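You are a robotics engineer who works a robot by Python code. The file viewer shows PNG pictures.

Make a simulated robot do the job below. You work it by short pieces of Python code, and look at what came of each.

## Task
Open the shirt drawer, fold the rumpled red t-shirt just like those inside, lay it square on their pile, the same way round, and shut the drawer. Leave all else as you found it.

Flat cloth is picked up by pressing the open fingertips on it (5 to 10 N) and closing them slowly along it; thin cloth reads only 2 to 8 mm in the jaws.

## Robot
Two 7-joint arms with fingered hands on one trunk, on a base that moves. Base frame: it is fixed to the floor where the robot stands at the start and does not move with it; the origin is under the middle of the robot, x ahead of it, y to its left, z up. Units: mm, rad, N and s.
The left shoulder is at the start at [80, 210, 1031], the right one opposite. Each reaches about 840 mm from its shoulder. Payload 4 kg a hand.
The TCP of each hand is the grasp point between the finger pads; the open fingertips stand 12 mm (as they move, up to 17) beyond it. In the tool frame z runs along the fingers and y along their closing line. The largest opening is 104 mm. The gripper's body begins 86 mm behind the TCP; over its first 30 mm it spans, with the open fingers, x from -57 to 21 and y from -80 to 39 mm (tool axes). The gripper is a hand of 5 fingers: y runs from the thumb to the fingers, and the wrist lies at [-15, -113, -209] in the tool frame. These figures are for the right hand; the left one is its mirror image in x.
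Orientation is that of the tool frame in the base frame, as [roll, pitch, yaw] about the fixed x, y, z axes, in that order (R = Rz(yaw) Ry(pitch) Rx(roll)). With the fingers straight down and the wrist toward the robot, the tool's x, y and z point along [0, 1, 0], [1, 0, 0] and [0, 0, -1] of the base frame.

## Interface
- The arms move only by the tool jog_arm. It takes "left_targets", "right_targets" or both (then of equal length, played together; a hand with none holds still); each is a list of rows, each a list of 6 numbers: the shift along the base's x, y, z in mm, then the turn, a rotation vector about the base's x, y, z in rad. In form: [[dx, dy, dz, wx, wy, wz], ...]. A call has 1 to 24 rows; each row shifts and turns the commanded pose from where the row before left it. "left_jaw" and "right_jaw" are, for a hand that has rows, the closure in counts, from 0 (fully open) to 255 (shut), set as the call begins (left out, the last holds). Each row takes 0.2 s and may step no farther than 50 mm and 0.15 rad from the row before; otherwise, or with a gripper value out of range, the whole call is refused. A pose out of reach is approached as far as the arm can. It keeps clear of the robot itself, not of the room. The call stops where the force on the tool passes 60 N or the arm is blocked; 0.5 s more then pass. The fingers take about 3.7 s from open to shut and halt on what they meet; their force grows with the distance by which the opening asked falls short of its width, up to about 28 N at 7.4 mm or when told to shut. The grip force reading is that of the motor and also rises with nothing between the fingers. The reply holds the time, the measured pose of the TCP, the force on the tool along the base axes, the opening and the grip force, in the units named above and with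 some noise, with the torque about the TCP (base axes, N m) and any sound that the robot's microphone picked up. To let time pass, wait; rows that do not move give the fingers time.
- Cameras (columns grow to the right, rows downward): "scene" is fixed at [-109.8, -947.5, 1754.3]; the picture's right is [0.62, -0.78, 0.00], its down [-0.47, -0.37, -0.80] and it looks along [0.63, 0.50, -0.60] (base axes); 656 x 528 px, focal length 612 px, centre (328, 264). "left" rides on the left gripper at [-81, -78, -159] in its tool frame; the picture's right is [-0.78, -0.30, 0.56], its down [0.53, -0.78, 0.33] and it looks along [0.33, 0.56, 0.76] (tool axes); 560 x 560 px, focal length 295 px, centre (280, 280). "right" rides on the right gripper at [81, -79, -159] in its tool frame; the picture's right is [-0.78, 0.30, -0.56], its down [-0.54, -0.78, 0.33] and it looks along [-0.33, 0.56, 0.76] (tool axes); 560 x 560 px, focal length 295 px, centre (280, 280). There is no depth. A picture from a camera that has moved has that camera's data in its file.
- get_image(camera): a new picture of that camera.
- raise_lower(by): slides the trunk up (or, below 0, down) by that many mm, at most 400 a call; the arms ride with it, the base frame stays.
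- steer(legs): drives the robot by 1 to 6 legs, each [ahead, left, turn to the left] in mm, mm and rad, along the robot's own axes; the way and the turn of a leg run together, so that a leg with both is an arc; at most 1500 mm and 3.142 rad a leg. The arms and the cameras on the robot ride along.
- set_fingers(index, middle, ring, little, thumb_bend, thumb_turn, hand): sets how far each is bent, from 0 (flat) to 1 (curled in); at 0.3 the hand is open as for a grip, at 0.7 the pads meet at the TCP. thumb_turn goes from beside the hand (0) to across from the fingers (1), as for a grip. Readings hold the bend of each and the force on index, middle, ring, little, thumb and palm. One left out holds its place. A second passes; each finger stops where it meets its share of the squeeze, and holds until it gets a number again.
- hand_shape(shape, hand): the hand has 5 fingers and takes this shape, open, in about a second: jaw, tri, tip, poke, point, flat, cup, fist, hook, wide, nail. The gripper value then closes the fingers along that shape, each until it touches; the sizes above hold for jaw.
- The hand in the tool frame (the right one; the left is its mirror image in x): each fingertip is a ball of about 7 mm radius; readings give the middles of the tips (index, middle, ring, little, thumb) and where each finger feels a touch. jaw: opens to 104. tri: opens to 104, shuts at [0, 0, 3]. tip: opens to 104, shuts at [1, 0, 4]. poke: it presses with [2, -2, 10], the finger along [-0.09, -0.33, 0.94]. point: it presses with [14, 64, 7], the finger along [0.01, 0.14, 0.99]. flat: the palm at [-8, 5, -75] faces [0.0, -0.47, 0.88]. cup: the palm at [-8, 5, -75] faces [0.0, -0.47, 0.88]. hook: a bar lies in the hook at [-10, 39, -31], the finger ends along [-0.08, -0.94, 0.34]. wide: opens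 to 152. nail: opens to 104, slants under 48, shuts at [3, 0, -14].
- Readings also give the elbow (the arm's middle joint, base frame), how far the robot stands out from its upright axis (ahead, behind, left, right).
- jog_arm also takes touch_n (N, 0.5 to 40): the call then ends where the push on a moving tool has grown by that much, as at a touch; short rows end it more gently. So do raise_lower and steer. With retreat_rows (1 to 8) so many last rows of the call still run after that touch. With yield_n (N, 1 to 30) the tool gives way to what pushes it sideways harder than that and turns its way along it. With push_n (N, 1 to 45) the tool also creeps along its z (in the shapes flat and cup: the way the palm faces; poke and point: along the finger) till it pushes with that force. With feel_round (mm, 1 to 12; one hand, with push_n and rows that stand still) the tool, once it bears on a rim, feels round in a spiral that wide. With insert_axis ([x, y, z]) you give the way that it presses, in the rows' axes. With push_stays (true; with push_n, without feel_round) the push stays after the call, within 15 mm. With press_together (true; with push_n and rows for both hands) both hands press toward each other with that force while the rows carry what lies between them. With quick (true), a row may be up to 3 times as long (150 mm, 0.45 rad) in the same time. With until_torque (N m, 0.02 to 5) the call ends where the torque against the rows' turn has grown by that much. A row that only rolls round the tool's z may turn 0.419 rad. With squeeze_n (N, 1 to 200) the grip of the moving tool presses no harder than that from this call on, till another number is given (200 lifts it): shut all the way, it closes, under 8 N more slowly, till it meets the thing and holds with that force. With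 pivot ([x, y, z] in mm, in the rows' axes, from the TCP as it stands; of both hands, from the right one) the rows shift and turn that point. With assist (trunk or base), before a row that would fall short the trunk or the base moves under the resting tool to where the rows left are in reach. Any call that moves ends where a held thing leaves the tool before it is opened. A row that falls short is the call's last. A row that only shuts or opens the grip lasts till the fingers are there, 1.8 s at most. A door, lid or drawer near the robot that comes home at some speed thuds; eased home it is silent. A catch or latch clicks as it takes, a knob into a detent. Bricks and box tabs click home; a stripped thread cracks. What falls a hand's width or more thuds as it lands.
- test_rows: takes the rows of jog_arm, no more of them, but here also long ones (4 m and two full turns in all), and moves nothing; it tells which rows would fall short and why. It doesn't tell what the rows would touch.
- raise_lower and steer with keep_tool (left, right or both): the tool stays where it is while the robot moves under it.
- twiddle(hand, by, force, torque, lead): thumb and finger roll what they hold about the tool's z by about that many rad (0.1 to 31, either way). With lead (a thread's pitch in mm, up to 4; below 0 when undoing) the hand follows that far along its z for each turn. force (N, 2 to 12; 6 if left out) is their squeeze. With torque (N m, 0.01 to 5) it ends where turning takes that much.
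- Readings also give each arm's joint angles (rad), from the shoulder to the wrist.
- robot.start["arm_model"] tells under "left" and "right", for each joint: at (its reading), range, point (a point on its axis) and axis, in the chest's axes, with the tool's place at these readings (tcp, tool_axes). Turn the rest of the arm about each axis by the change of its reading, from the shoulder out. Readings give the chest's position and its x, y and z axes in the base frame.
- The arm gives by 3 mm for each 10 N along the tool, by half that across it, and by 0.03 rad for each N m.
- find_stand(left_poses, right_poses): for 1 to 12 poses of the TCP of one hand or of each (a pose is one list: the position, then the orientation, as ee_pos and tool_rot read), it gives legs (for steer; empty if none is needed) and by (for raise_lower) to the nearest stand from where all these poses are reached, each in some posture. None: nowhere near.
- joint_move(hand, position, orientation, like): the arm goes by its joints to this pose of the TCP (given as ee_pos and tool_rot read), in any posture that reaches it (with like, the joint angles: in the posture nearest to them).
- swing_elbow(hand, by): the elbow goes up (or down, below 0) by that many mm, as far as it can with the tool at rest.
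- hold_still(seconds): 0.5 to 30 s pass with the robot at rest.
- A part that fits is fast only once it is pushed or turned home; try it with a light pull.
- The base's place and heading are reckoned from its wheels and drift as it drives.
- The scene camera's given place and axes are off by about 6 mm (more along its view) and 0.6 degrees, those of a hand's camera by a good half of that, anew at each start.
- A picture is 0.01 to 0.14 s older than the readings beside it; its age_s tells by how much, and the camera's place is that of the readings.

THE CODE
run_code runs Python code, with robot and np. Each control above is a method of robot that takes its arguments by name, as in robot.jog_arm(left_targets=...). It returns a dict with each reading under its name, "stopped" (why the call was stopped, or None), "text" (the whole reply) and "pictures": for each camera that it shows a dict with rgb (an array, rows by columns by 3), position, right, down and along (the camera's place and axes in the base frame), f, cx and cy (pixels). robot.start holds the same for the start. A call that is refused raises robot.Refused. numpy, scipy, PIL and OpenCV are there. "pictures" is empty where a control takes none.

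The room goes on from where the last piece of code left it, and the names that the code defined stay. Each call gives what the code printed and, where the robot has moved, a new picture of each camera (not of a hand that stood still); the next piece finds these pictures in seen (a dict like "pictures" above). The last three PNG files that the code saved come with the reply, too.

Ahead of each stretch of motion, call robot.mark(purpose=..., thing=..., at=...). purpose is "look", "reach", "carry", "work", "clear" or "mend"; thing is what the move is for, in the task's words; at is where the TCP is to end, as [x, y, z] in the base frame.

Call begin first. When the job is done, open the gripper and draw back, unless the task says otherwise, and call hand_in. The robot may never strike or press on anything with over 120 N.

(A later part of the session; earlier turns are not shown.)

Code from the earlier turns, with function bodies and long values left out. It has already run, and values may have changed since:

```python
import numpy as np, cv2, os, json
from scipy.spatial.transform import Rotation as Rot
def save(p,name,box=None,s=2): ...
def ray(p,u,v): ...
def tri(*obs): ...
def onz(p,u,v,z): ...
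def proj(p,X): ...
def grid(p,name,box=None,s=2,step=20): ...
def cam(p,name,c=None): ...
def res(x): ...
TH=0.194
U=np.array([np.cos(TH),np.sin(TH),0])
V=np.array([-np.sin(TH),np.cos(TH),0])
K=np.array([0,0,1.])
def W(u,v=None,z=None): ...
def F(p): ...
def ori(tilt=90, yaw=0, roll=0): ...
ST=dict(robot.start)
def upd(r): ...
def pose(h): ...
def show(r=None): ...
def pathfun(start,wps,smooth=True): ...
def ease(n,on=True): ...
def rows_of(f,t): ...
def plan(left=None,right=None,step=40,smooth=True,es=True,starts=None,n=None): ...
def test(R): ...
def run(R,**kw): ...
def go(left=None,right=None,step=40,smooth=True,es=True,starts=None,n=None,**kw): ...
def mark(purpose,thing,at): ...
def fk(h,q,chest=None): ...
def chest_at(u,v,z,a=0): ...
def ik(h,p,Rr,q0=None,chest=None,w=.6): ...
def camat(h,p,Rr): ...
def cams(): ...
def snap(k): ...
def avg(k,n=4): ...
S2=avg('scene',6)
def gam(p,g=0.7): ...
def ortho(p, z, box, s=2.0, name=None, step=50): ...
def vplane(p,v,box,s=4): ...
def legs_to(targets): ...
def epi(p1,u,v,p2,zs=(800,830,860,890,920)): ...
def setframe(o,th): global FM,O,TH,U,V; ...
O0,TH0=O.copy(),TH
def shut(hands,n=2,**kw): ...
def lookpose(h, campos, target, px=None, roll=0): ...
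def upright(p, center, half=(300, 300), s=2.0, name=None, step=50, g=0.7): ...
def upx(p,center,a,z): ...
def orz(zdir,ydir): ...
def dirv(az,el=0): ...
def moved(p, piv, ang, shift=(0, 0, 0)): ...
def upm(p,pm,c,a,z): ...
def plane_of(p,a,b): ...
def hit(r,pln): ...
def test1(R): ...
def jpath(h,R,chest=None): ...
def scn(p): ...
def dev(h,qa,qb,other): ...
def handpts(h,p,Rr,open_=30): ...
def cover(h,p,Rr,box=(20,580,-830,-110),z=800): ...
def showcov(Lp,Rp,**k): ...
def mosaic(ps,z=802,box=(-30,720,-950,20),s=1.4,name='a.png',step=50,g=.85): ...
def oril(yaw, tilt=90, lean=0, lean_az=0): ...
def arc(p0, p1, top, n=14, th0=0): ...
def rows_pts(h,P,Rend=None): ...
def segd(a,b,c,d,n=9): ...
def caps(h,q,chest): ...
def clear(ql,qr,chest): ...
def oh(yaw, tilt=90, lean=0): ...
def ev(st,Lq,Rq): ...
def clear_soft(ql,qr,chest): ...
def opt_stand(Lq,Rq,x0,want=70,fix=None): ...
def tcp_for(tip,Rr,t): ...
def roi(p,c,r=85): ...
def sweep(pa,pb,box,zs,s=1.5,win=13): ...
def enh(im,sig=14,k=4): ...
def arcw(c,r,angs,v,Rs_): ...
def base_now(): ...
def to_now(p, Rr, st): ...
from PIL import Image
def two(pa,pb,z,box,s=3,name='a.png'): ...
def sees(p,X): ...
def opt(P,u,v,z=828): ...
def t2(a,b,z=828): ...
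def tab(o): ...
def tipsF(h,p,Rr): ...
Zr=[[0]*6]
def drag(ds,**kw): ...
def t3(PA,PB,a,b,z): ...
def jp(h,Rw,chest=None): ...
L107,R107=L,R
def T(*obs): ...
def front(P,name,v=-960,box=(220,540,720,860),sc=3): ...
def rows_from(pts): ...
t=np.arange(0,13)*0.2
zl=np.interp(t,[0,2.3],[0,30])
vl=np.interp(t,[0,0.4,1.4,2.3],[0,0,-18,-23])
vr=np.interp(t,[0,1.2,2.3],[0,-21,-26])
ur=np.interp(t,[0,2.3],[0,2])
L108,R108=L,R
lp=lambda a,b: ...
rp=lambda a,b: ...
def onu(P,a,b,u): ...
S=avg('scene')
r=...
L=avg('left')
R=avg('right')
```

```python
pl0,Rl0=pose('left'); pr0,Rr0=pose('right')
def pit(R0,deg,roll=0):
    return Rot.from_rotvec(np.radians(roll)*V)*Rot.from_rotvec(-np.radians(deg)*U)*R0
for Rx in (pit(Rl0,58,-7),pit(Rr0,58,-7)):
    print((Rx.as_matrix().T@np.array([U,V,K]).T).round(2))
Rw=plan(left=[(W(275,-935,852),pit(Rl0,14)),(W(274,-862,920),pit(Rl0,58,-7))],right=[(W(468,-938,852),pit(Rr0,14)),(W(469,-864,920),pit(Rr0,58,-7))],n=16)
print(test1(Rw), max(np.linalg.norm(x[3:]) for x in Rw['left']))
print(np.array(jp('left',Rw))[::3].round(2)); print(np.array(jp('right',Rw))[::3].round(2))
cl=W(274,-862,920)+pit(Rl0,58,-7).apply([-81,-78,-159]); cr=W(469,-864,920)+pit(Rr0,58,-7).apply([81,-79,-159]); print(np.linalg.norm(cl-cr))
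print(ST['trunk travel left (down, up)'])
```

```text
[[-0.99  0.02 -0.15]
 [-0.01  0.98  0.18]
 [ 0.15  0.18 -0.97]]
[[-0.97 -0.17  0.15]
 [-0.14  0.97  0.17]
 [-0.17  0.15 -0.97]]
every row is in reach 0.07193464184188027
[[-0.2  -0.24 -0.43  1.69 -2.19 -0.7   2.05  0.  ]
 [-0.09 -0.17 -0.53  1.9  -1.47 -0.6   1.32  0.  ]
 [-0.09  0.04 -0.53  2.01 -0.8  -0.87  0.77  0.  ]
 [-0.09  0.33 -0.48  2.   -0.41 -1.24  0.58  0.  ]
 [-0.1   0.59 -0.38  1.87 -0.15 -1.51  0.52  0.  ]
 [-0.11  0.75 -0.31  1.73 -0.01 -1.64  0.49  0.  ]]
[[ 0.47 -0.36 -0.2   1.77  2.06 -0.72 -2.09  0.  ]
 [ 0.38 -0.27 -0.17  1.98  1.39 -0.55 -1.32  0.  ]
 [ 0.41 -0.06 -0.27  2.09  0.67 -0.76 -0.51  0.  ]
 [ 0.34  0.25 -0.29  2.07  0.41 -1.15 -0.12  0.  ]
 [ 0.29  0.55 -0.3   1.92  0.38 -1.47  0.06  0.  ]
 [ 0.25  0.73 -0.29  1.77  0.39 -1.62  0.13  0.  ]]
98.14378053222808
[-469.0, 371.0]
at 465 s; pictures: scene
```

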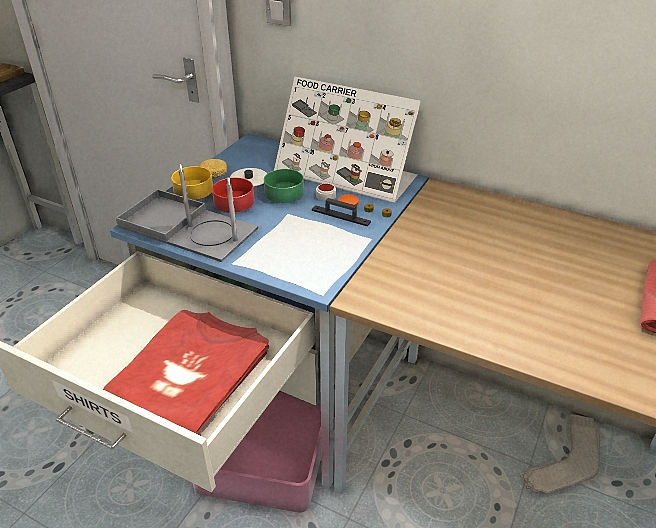

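```python
mark('carry','folded red t-shirt',W(370,-863,1150))
r=run(Rw); show(r)
L=avg('left'); R=avg('right'); L110,R110=L,R
save(gam(L),'l.png',s=1.7); save(gam(R),'r.png',s=1.7)
```

```text
stopped: None
left F [ 274.3 -862.2  918.4] force [-0.3 -0.4 -1.9] w 2.3 ff [0.0, 0.1, 0.1, 0.1, 0.1, 0.0] elbow [  101. -1149.   865.] q [-0.02  0.77 -0.44  1.75  0.05 -1.65  0.56]
right F [ 469.1 -863.6  919.1] force [-1.7  0.7 -0.6] w 3.1 ff [0.1, 0.1, 0.0, 0.1, 0.0, 0.0] elbow [  563. -1174.   855.] q [ 0.19  0.72 -0.22  1.78  0.36 -1.65  0.09]
base [  313. -1429.] 1.55 chest z 1093.6 t 468.9
at 469 s; pictures: scene, right, left, l.png, r.png
```

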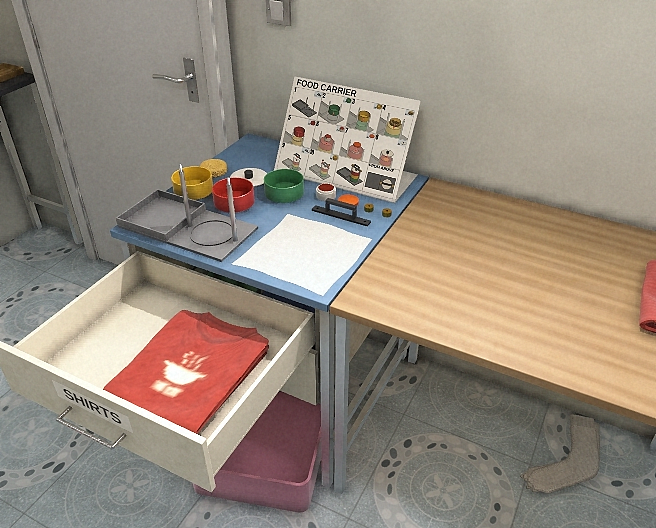

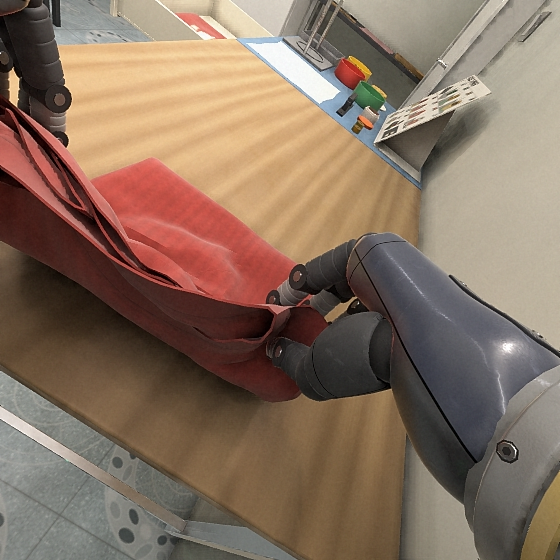

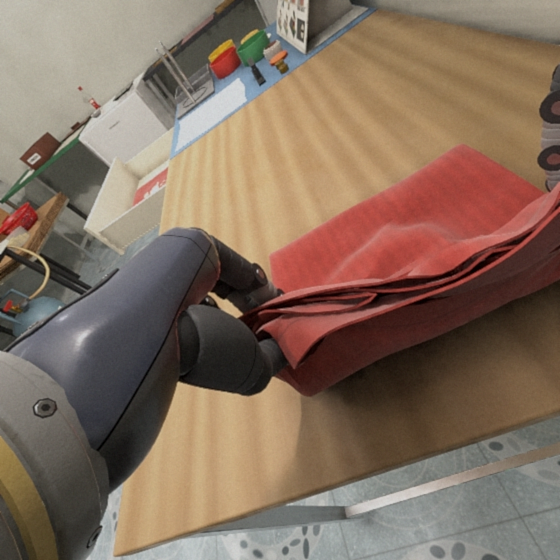

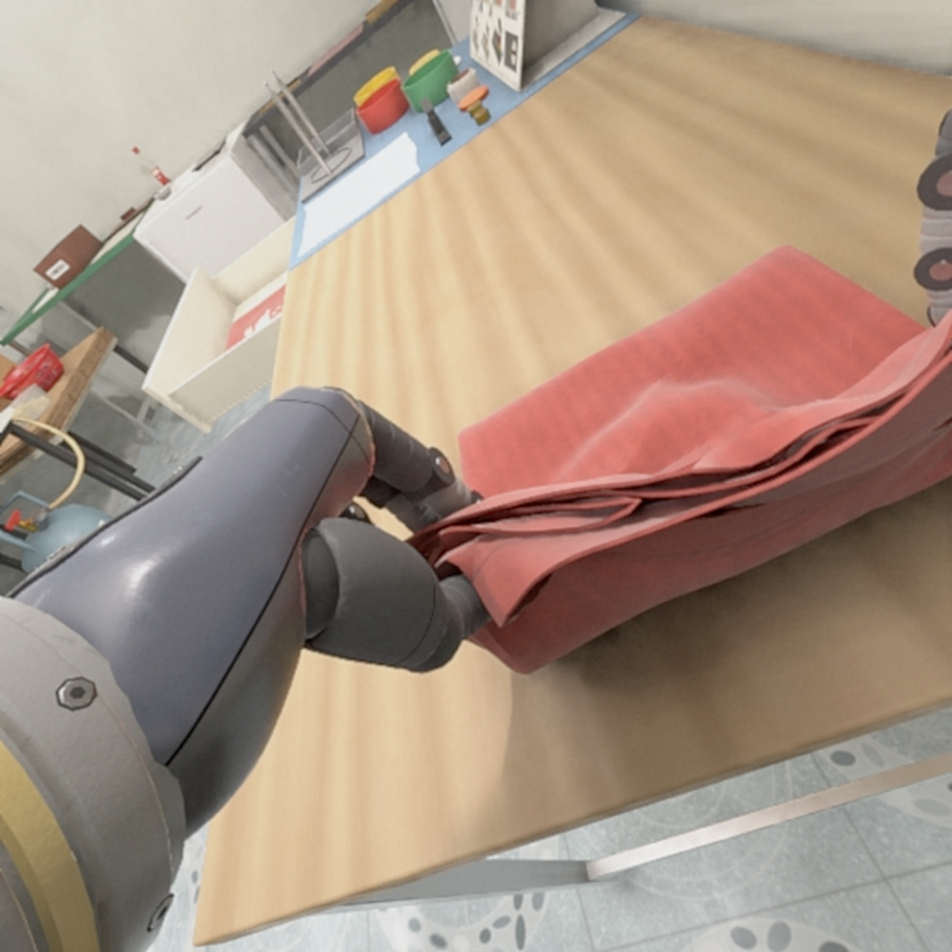

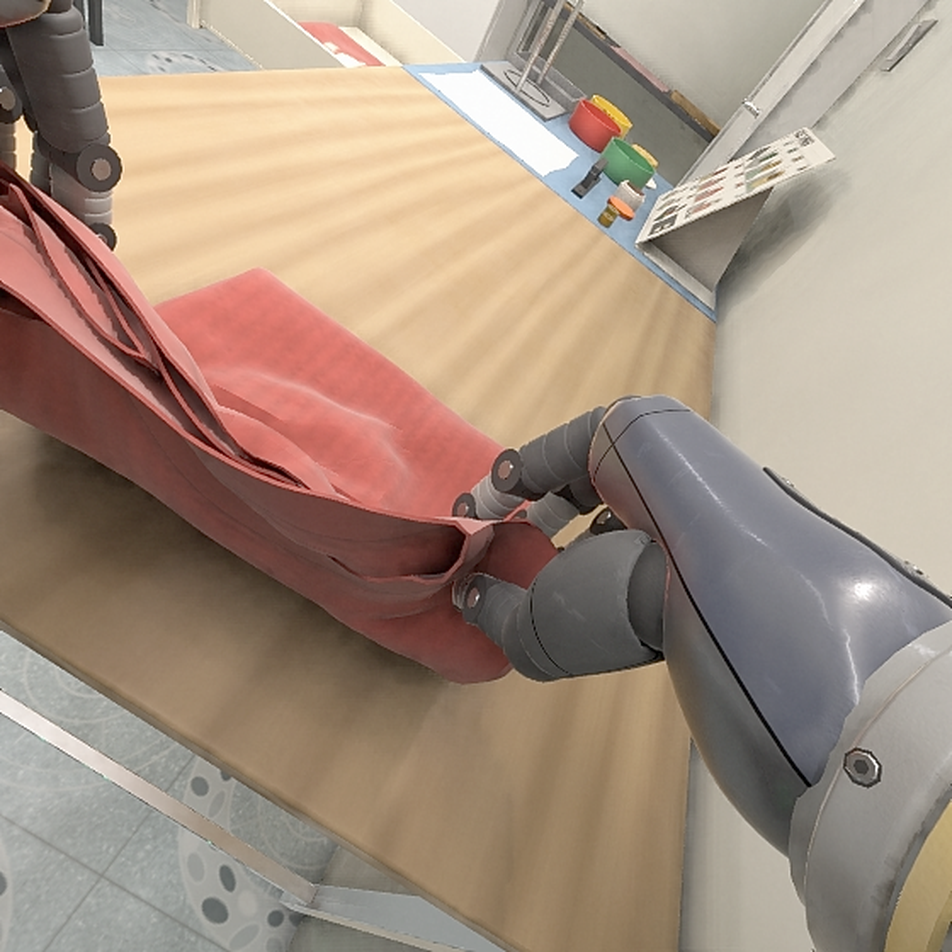

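```python
r=upd(robot.raise_lower(by=235)); show(r)
print(r['left_finger_force'],r['right_finger_force'])
L=avg('left'); R=avg('right'); L111,R111=L,R
save(gam(L),'l.png',s=1.7); save(gam(R),'r.png',s=1.7)
```

```text
stopped: None
left F [ 274.5 -861.1 1152.1] force [ 0.1 -0.2 -0.9] w 2.3 ff [0.0, 0.0, 0.0, 0.1, 0.1, 0.0] elbow [   97. -1149.  1101.] q [-0.    0.77 -0.45  1.75  0.06 -1.65  0.57]
right F [ 468.9 -862.8 1153.4] force [-1.7  0.  -1.2] w 3.1 ff [0.0, 0.0, 0.0, 0.0, 0.0, 0.1] elbow [  561. -1175.  1089.] q [ 0.18  0.71 -0.2   1.78  0.35 -1.65  0.09]
base [  313. -1429.] 1.55 chest z 1328.9 t 472.6
28.3 27.6
at 473 s; pictures: scene, right, left, l.png, r.png
```

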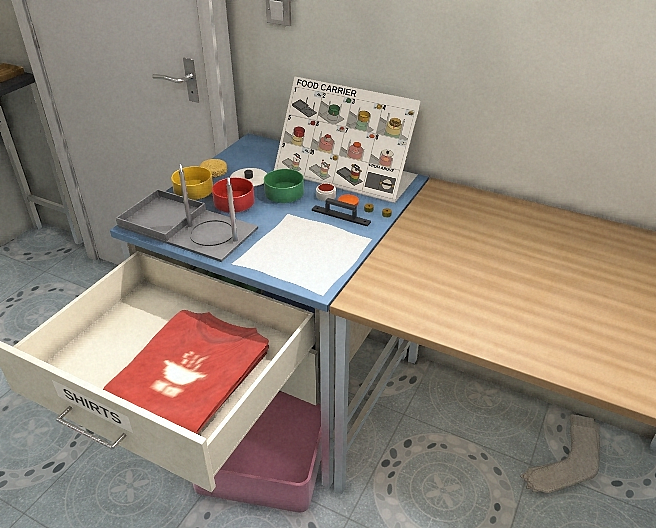

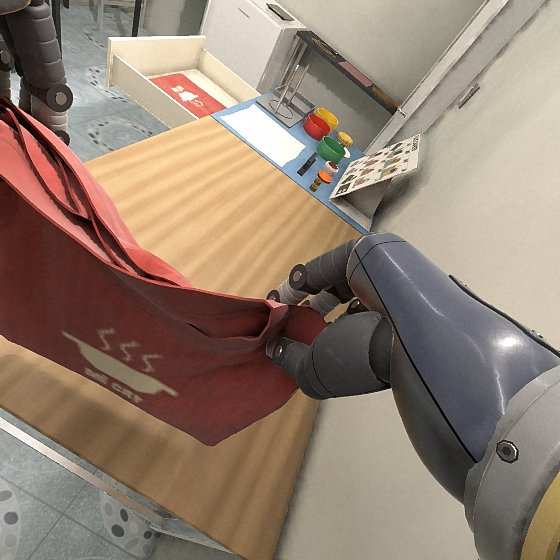

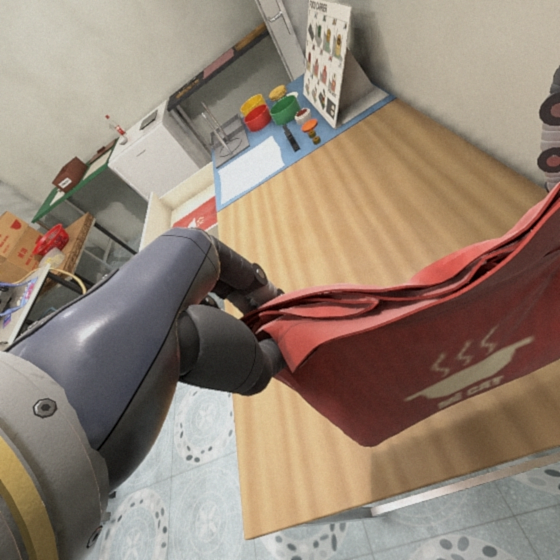

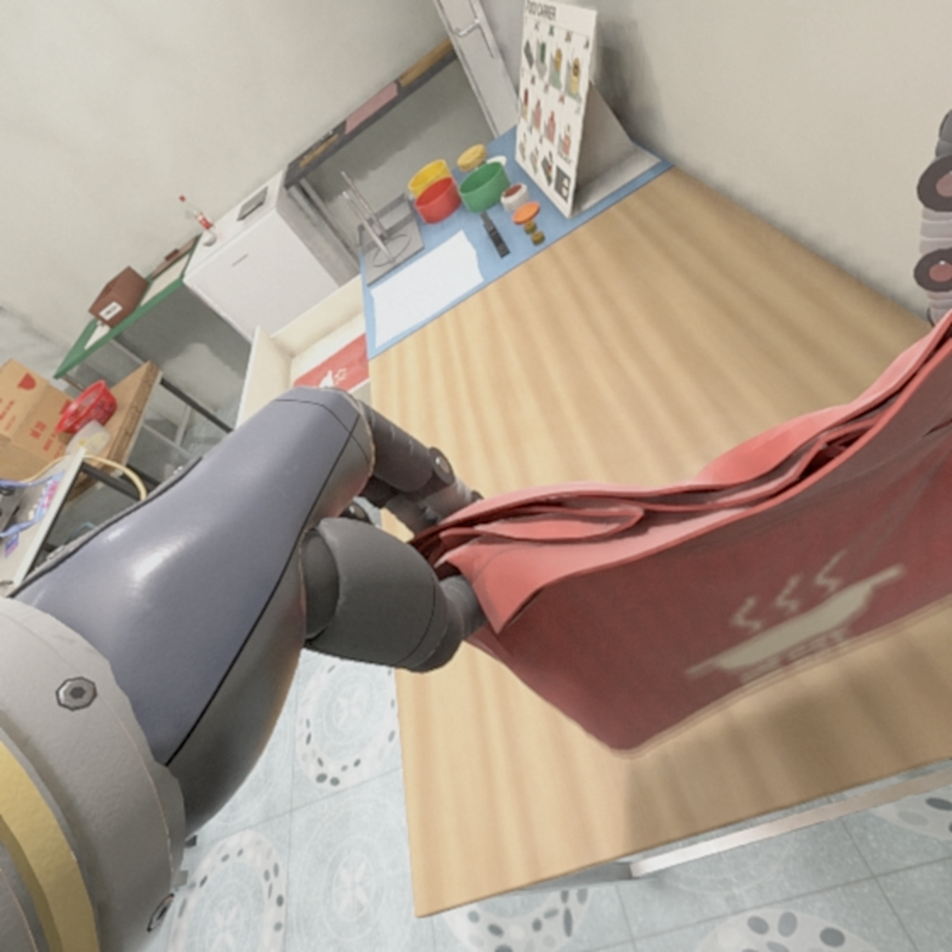

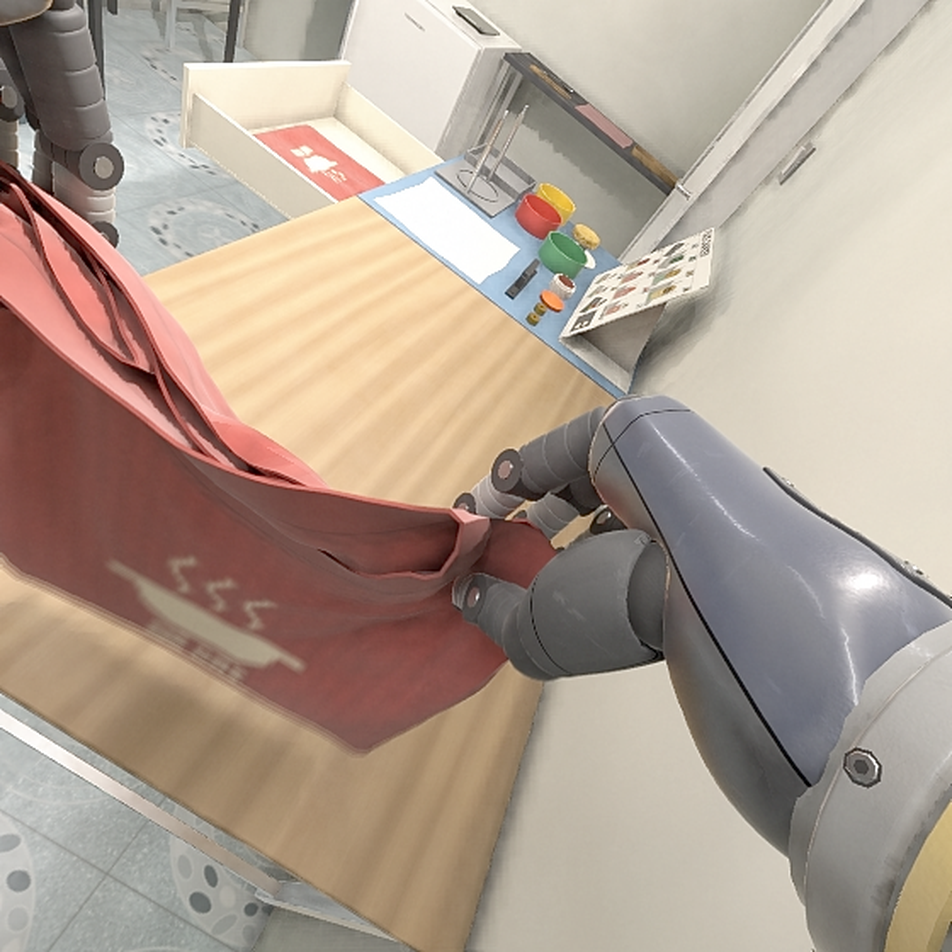

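```python
ortho(L111,0,(-2000,400,-1500,1800),s=0.33,name='a.png',step=200)
ortho(L107,0,(-2000,400,-1500,1800),s=0.33,name='b.png',step=200)
ortho(R111,0,(-2000,400,-1500,1800),s=0.33,name='c.png',step=200)
print(F(onz(L107,195,552,0)),F(onz(L107,241,512,0)),F(onz(L107,279,453,0)))
```

```text
[-1551.49984906   425.88211349     0.        ] [-1341.15527849   695.94620149     0.        ] [-1403.67025551  1538.33623446     0.        ]
at 473 s; pictures: a.png, b.png, c.png
```

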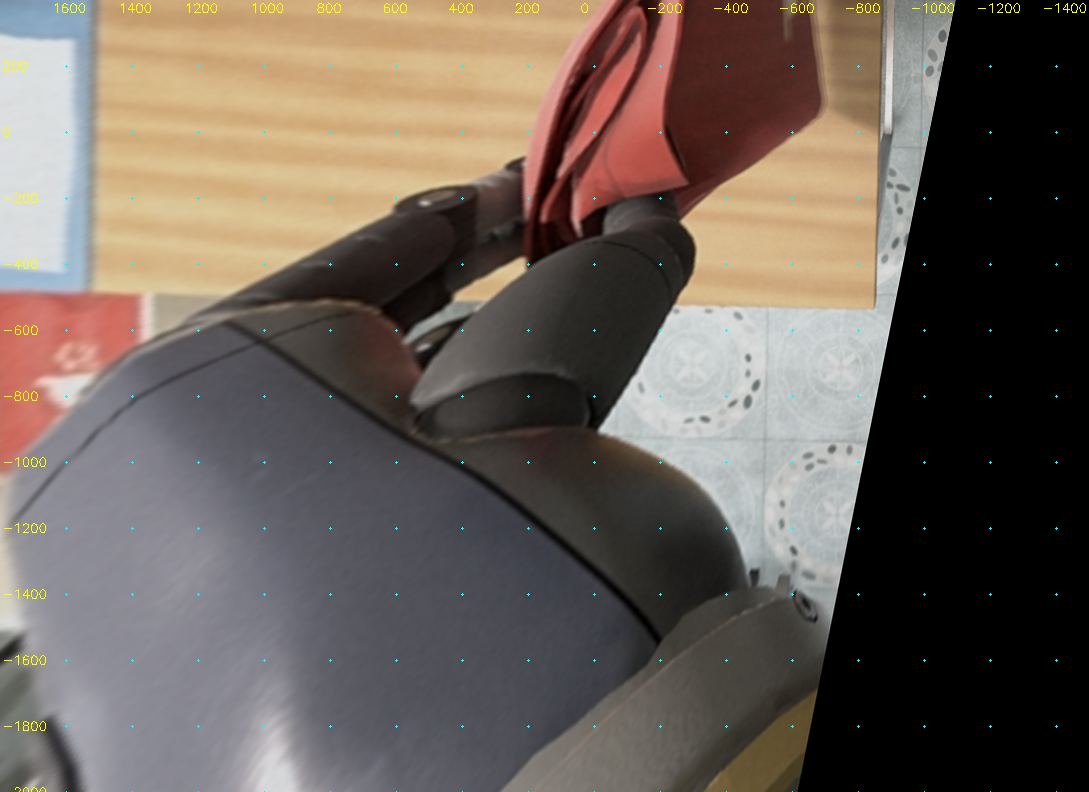

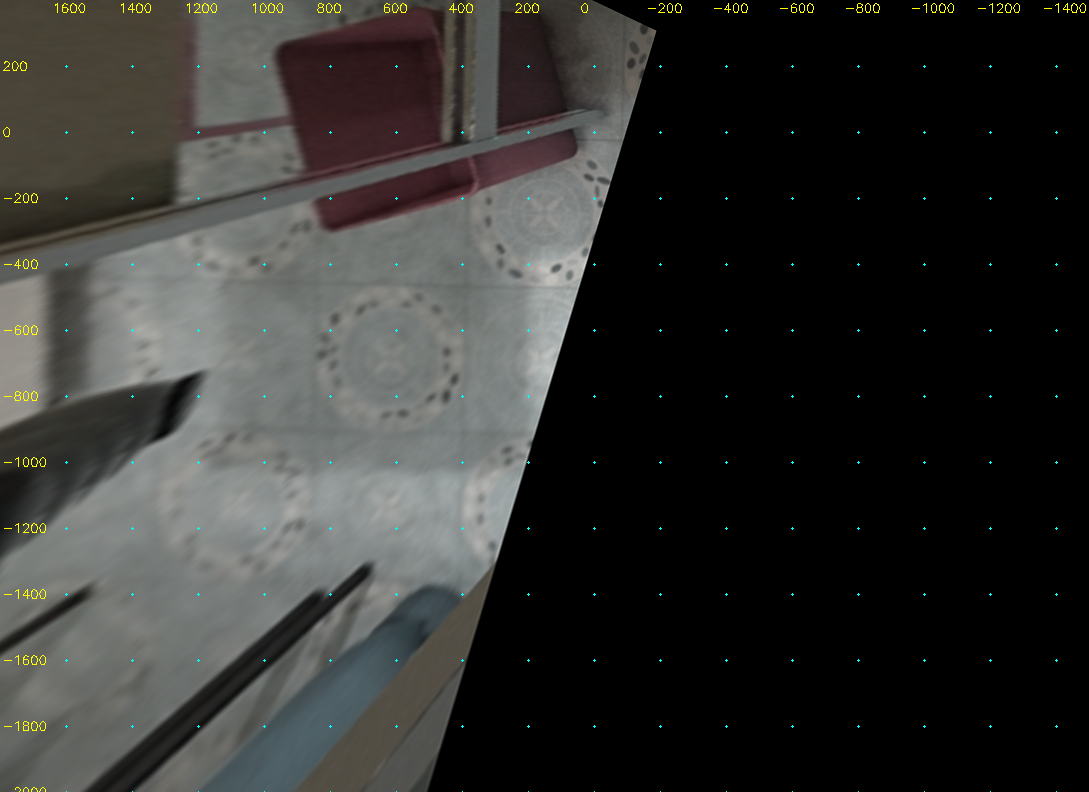

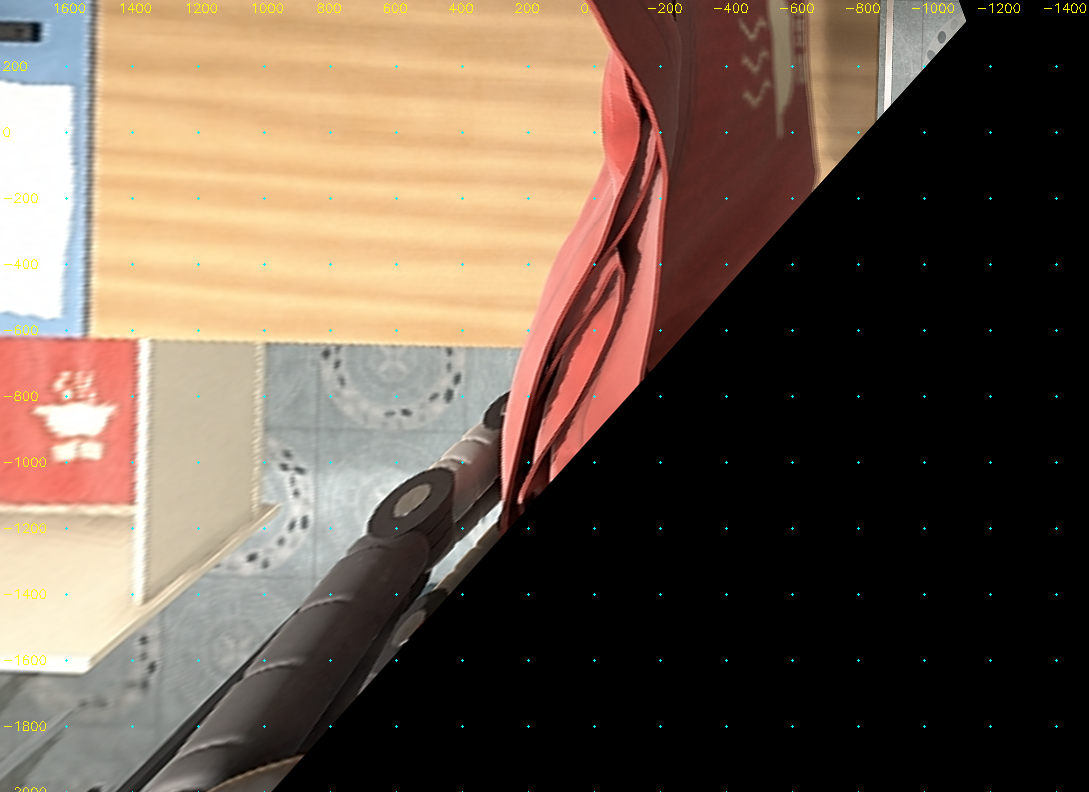

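```python
mark('carry','folded red t-shirt to the pile in the drawer',W(-313,275,1152))
legs=legs_to([(-210,-1240,np.radians(62)),(-420,-850,np.radians(38)),(-865,270,np.radians(-1))]); print(legs)
r=upd(robot.steer(legs=legs)); show(r)
print(r['left_finger_force'],r['right_finger_force'], r['text'][-300:])
L=avg('left'); R=avg('right'); S=avg('scene'); L112,R112,S112=L,R,S
save(gam(L,0.85),'l.png',s=1.8); save(gam(R,0.85),'r.png',s=1.8); save(S,'s.png',box=(0,0,420,528),s=2.2)
```

```text
[[51.5, 558.4, -0.4679], [165.0, 414.6, -0.4189], [-67.9, 1226.9, -0.6807]]
stopped: None
left F [-307.   269.6 1153.7] force [ 0.7  0.2 -1.2] w 2.0 ff [0.0, 0.0, 0.1, 0.0, 0.1, 0.0] elbow [-599.  436. 1101.] q [-0.01  0.77 -0.45  1.75  0.06 -1.65  0.57]
right F [-302.4   75.2 1154.5] force [ 0.6  2.5 -1.1] w 1.2 ff [0.0, 0.1, 0.0, 0.1, 0.0, 0.0] elbow [-610.  -28. 1089.] q [ 0.18  0.71 -0.2   1.78  0.35 -1.65  0.09]
base [-875.  215.] 0.023 chest z 1328.9 t 485.4
28.2 27.9 .0, -403.0, 1089.0]
trunk travel left (down, up): [-704.0, 136.0]
robot x, y, heading: [-152.6, -211.3, 0.202]
stands out: [620.0, 270.0, 280.0, 300.0]
chest position: [-145.8, -209.8, 1328.9]
chest axes: [[0.9811, 0.1936, -0.0029], [-0.1936, 0.9811, -0.0001], [0.0028, 0.0007, 1.0]]
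cut short: leg 3
at 486 s; pictures: scene, right, left, l.png, r.png, s.png
```

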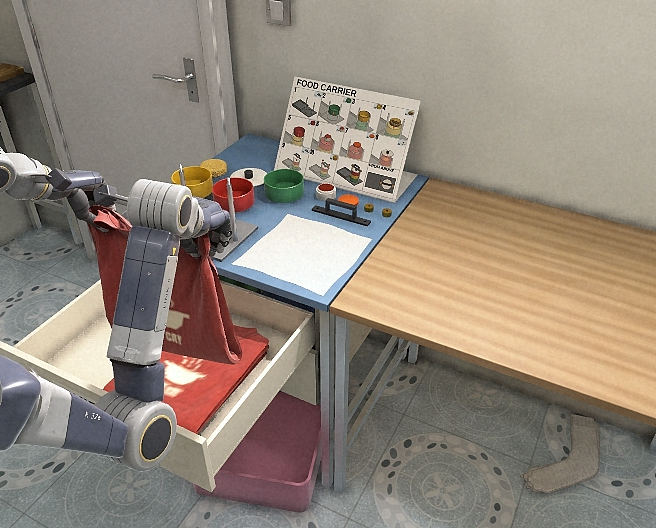

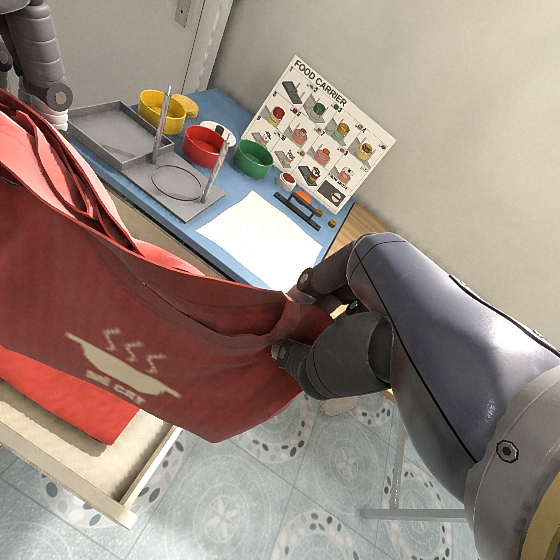

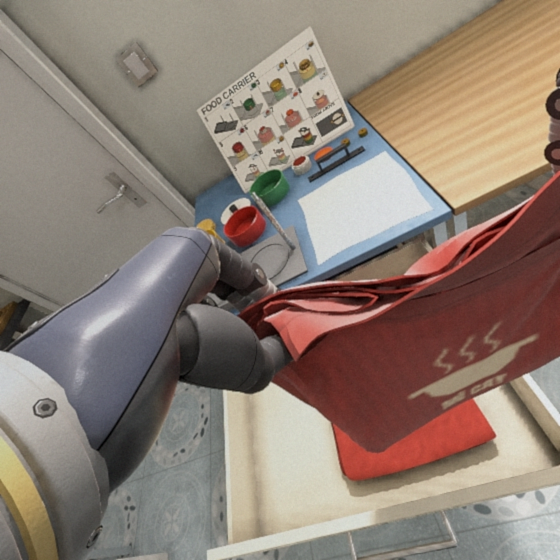

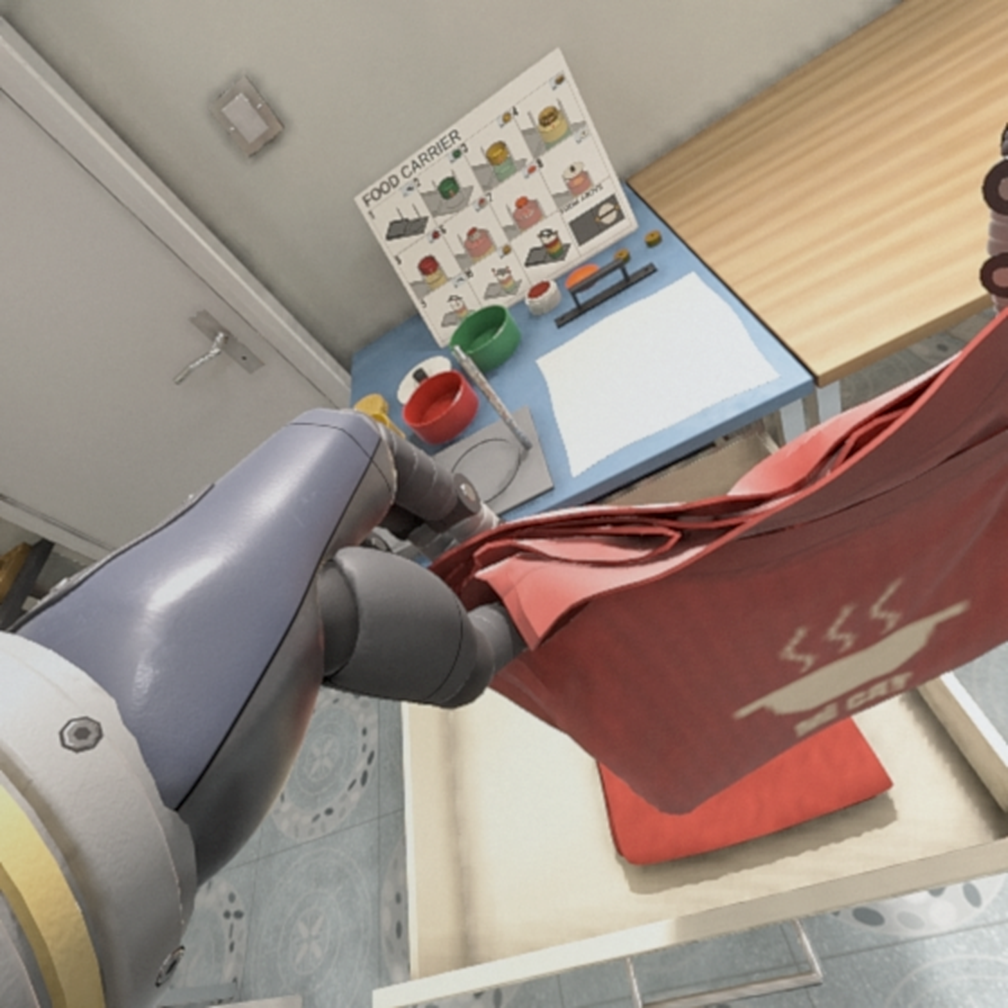

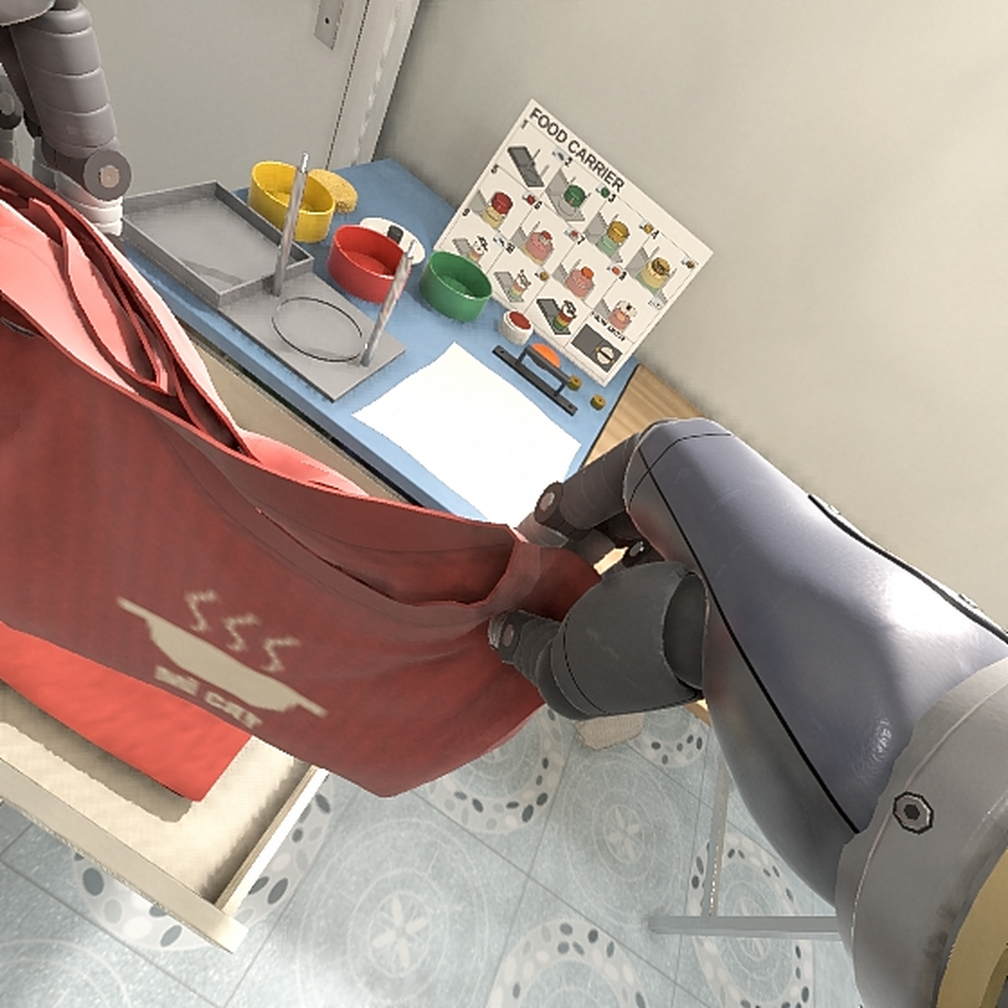

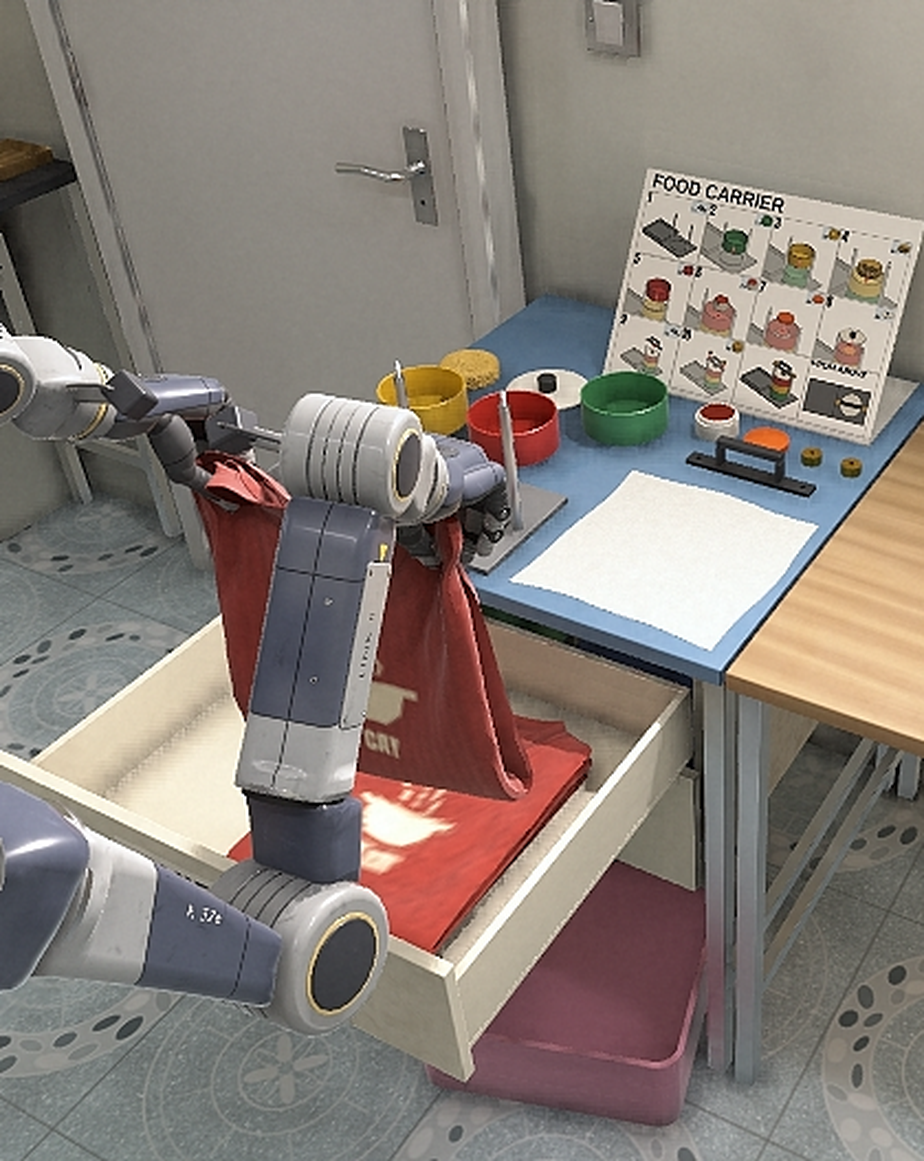

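```python
print(r['stopped']); print([ (k,v) for k,v in r.items() if k not in ('pictures','text') and not k.startswith(('left_','right_'))])
s=1.8
print('pile FR',T((L112,891/s,786/s),(R112,197/s,800/s)))
print('pile FL',F(onz(L112,628/s,862/s,650)).round(), 'FR',F(onz(L112,891/s,786/s,650)).round(),F(onz(R112,197/s,800/s,650)).round())
print('blue corner',F(onz(L112,815/s,381/s,798)).round(),'blue back',F(onz(L112,624/s,181/s,798)).round(),F(onz(R112,638/s,363/s,798)).round())
print('blue front edge',F(onz(L112,500/s,520/s,798)).round(),F(onz(R112,125/s,235/s,798)).round(),F(onz(R112,440/s,505/s,798)).round())
ortho(L112,655,(-520,60,0,700),s=1.5,name='a.png'); ortho(R112,655,(-520,60,0,700),s=1.5,name='b.png')
```

```text
None
[('stopped', None), ('clock', 485.4), ('trunk travel left (down, up)', [-704.0, 136.0]), ('robot x, y, heading', [-152.6, -211.3, 0.202]), ('stands out', [620.0, 270.0, 280.0, 300.0]), ('chest position', [-145.8, -209.8, 1328.9]), ('chest axes', [[0.9811, 0.1936, -0.0029], [-0.1936, 0.9811, -0.0001], [0.0028, 0.0007, 1.0]]), ('cut short', 'leg 3')]
pile FR [-331.3  136.3  664.9]
pile FL [-325.  400.  650.] FR [-330.  135.  650.] [-329.  137.  650.]
blue corner [ 27. -13. 798.] blue back [731. -37. 798.] [729. -39. 798.]
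blue front edge [ 60. 394. 798.] [ 87. 640. 798.] [ 36. 121. 798.]
at 486 s; pictures: a.png, b.png
```

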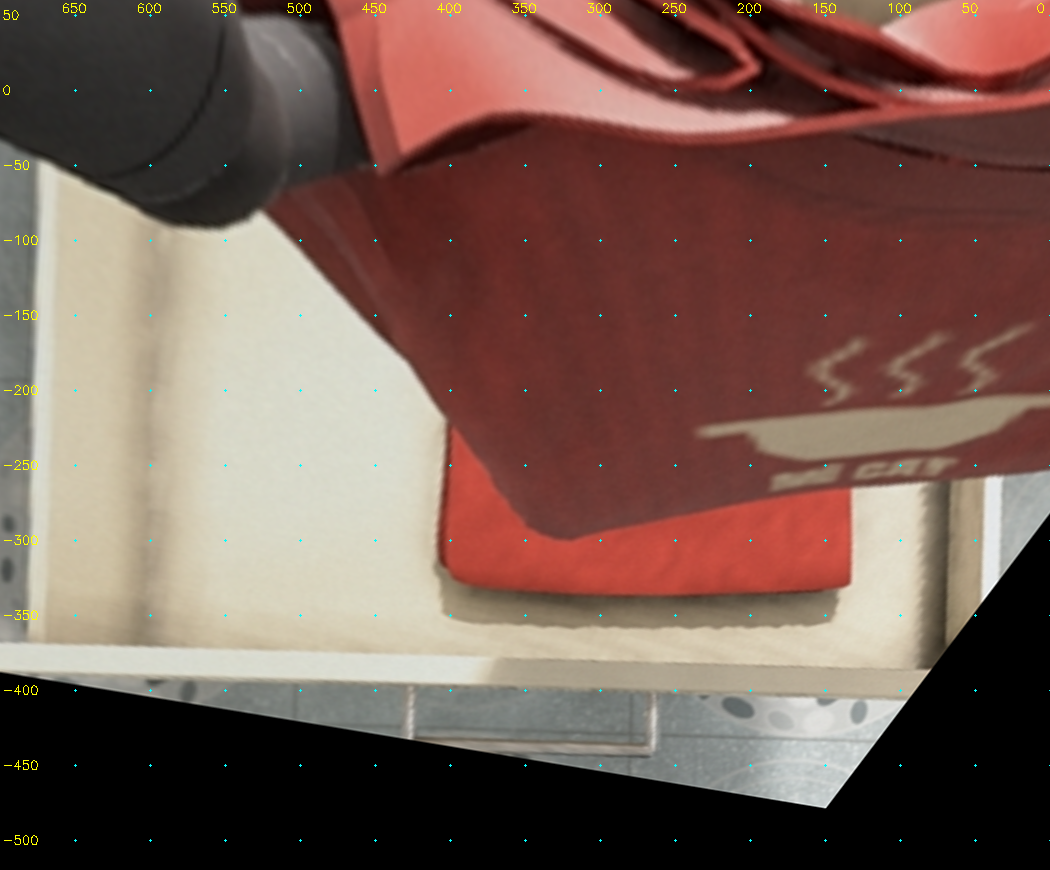

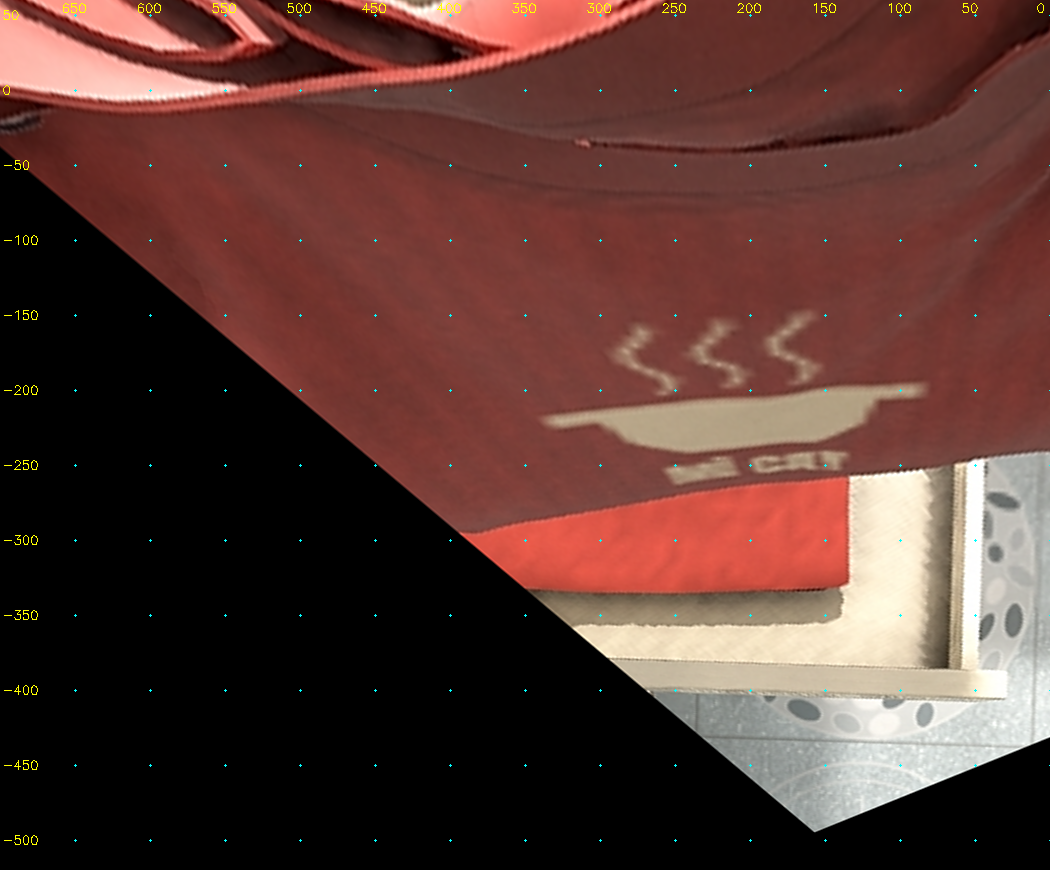

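```python
print('\n'.join(l for l in r['text'].split('\n') if not l.startswith(('left_','right_'))))
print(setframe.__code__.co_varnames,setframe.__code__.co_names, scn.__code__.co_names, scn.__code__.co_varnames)
print(W(0,0,0),TH, O0 if 'O0' in globals() else None)
# drawer front top edge (inner and outer) and side walls
for nm,P,pts,z in [('front inner L',L112,[(413,980),(700,912),(1005,840)],765),('front inner R',R112,[(2,762),(110,843),(232,917)],765),('right wall',R112,[(232,915),(326,772)],745),('left wall',L112,[(415,975),(408,710)],745)]:
    print(nm,[F(onz(P,a/s,b/s,z)).round(1).tolist()[:2] for a,b in pts])
```

```text
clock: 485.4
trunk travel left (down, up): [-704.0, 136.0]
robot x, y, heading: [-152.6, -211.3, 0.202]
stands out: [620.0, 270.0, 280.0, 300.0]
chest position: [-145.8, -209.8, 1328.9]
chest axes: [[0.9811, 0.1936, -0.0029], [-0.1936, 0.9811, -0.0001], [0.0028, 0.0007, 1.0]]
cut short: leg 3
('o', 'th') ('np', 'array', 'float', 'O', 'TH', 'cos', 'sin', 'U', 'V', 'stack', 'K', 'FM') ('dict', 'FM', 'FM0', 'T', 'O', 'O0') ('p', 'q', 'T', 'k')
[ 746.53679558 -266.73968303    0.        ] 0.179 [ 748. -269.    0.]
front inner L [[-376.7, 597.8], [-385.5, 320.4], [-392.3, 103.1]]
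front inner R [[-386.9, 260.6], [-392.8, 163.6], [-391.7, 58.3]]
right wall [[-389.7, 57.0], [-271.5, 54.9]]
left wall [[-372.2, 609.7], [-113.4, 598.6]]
at 486 s; pictures: none, as the robot has not moved
```

```python
setframe(W(27,-13,0),TH-0.033)
show()
Sx=scn(S112)
print('scene blue corner',F(onz(Sx,330,305,798)).round(), 'pile FR scene+L',T((Sx,432/2.2,950/2.2),(L112,891/s,786/s)),T((Sx,432/2.2,950/2.2),(R112,197/s,800/s)))
print('pile FL',F(onz(L112,628/s,862/s,652)).round(), 'FR',F(onz(L112,891/s,786/s,655)).round())
print('packet right bottom',T((Sx,518/2.2,800/2.2),(R112,385/s,797/s)))
print('packet left bottom',T((L112,680/s,812/s),(R112,0/s,620/s)))
print('print left tip',T((L112,735/s,714/s),(R112,117/s,600/s)),'right tip',T((L112,968/s,603/s),(R112,326/s,714/s)))
Sp2=scn(S112 if False else S2)
ortho(scn(seen['scene']) if False else scn(S95) if 'S95' in globals() else Sp2,657,(-460,60,40,520),s=2,name='a.png')
ortho(L112,657,(-460,60,40,520),s=2,name='b.png')
```

```text
left F [-343.2  271.4 1153.7] force [ 0.7  0.2 -1.2] w 2.0 ff [0.0, 0.0, 0.1, 0.0, 0.1, 0.0] elbow [-641.  429. 1101.] q [-0.01  0.77 -0.45  1.75  0.06 -1.65  0.57]
right F [-332.1   77.3 1154.5] force [ 0.5  2.6 -1.1] w 1.2 ff [0.0, 0.1, 0.0, 0.1, 0.0, 0.0] elbow [-636.  -36. 1089.] q [ 0.18  0.71 -0.2   1.78  0.35 -1.65  0.09]
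base [-909.  198.] 0.056 chest z 1328.9 t 485.4
scene blue corner [  0.  -8. 798.] pile FR scene+L [-362.4  136.4  652.9] [-360.7  138.2  649.6]
pile FL [-366.  400.  652.] FR [-362.  136.  655.]
packet right bottom [-331.1   28.   891.3]
packet left bottom [-382.6  277.6  928.3]
print left tip [-360.7  220.1 1002.2] right tip [-345.8  101.  1000.8]
at 486 s; pictures: a.png, b.png
```

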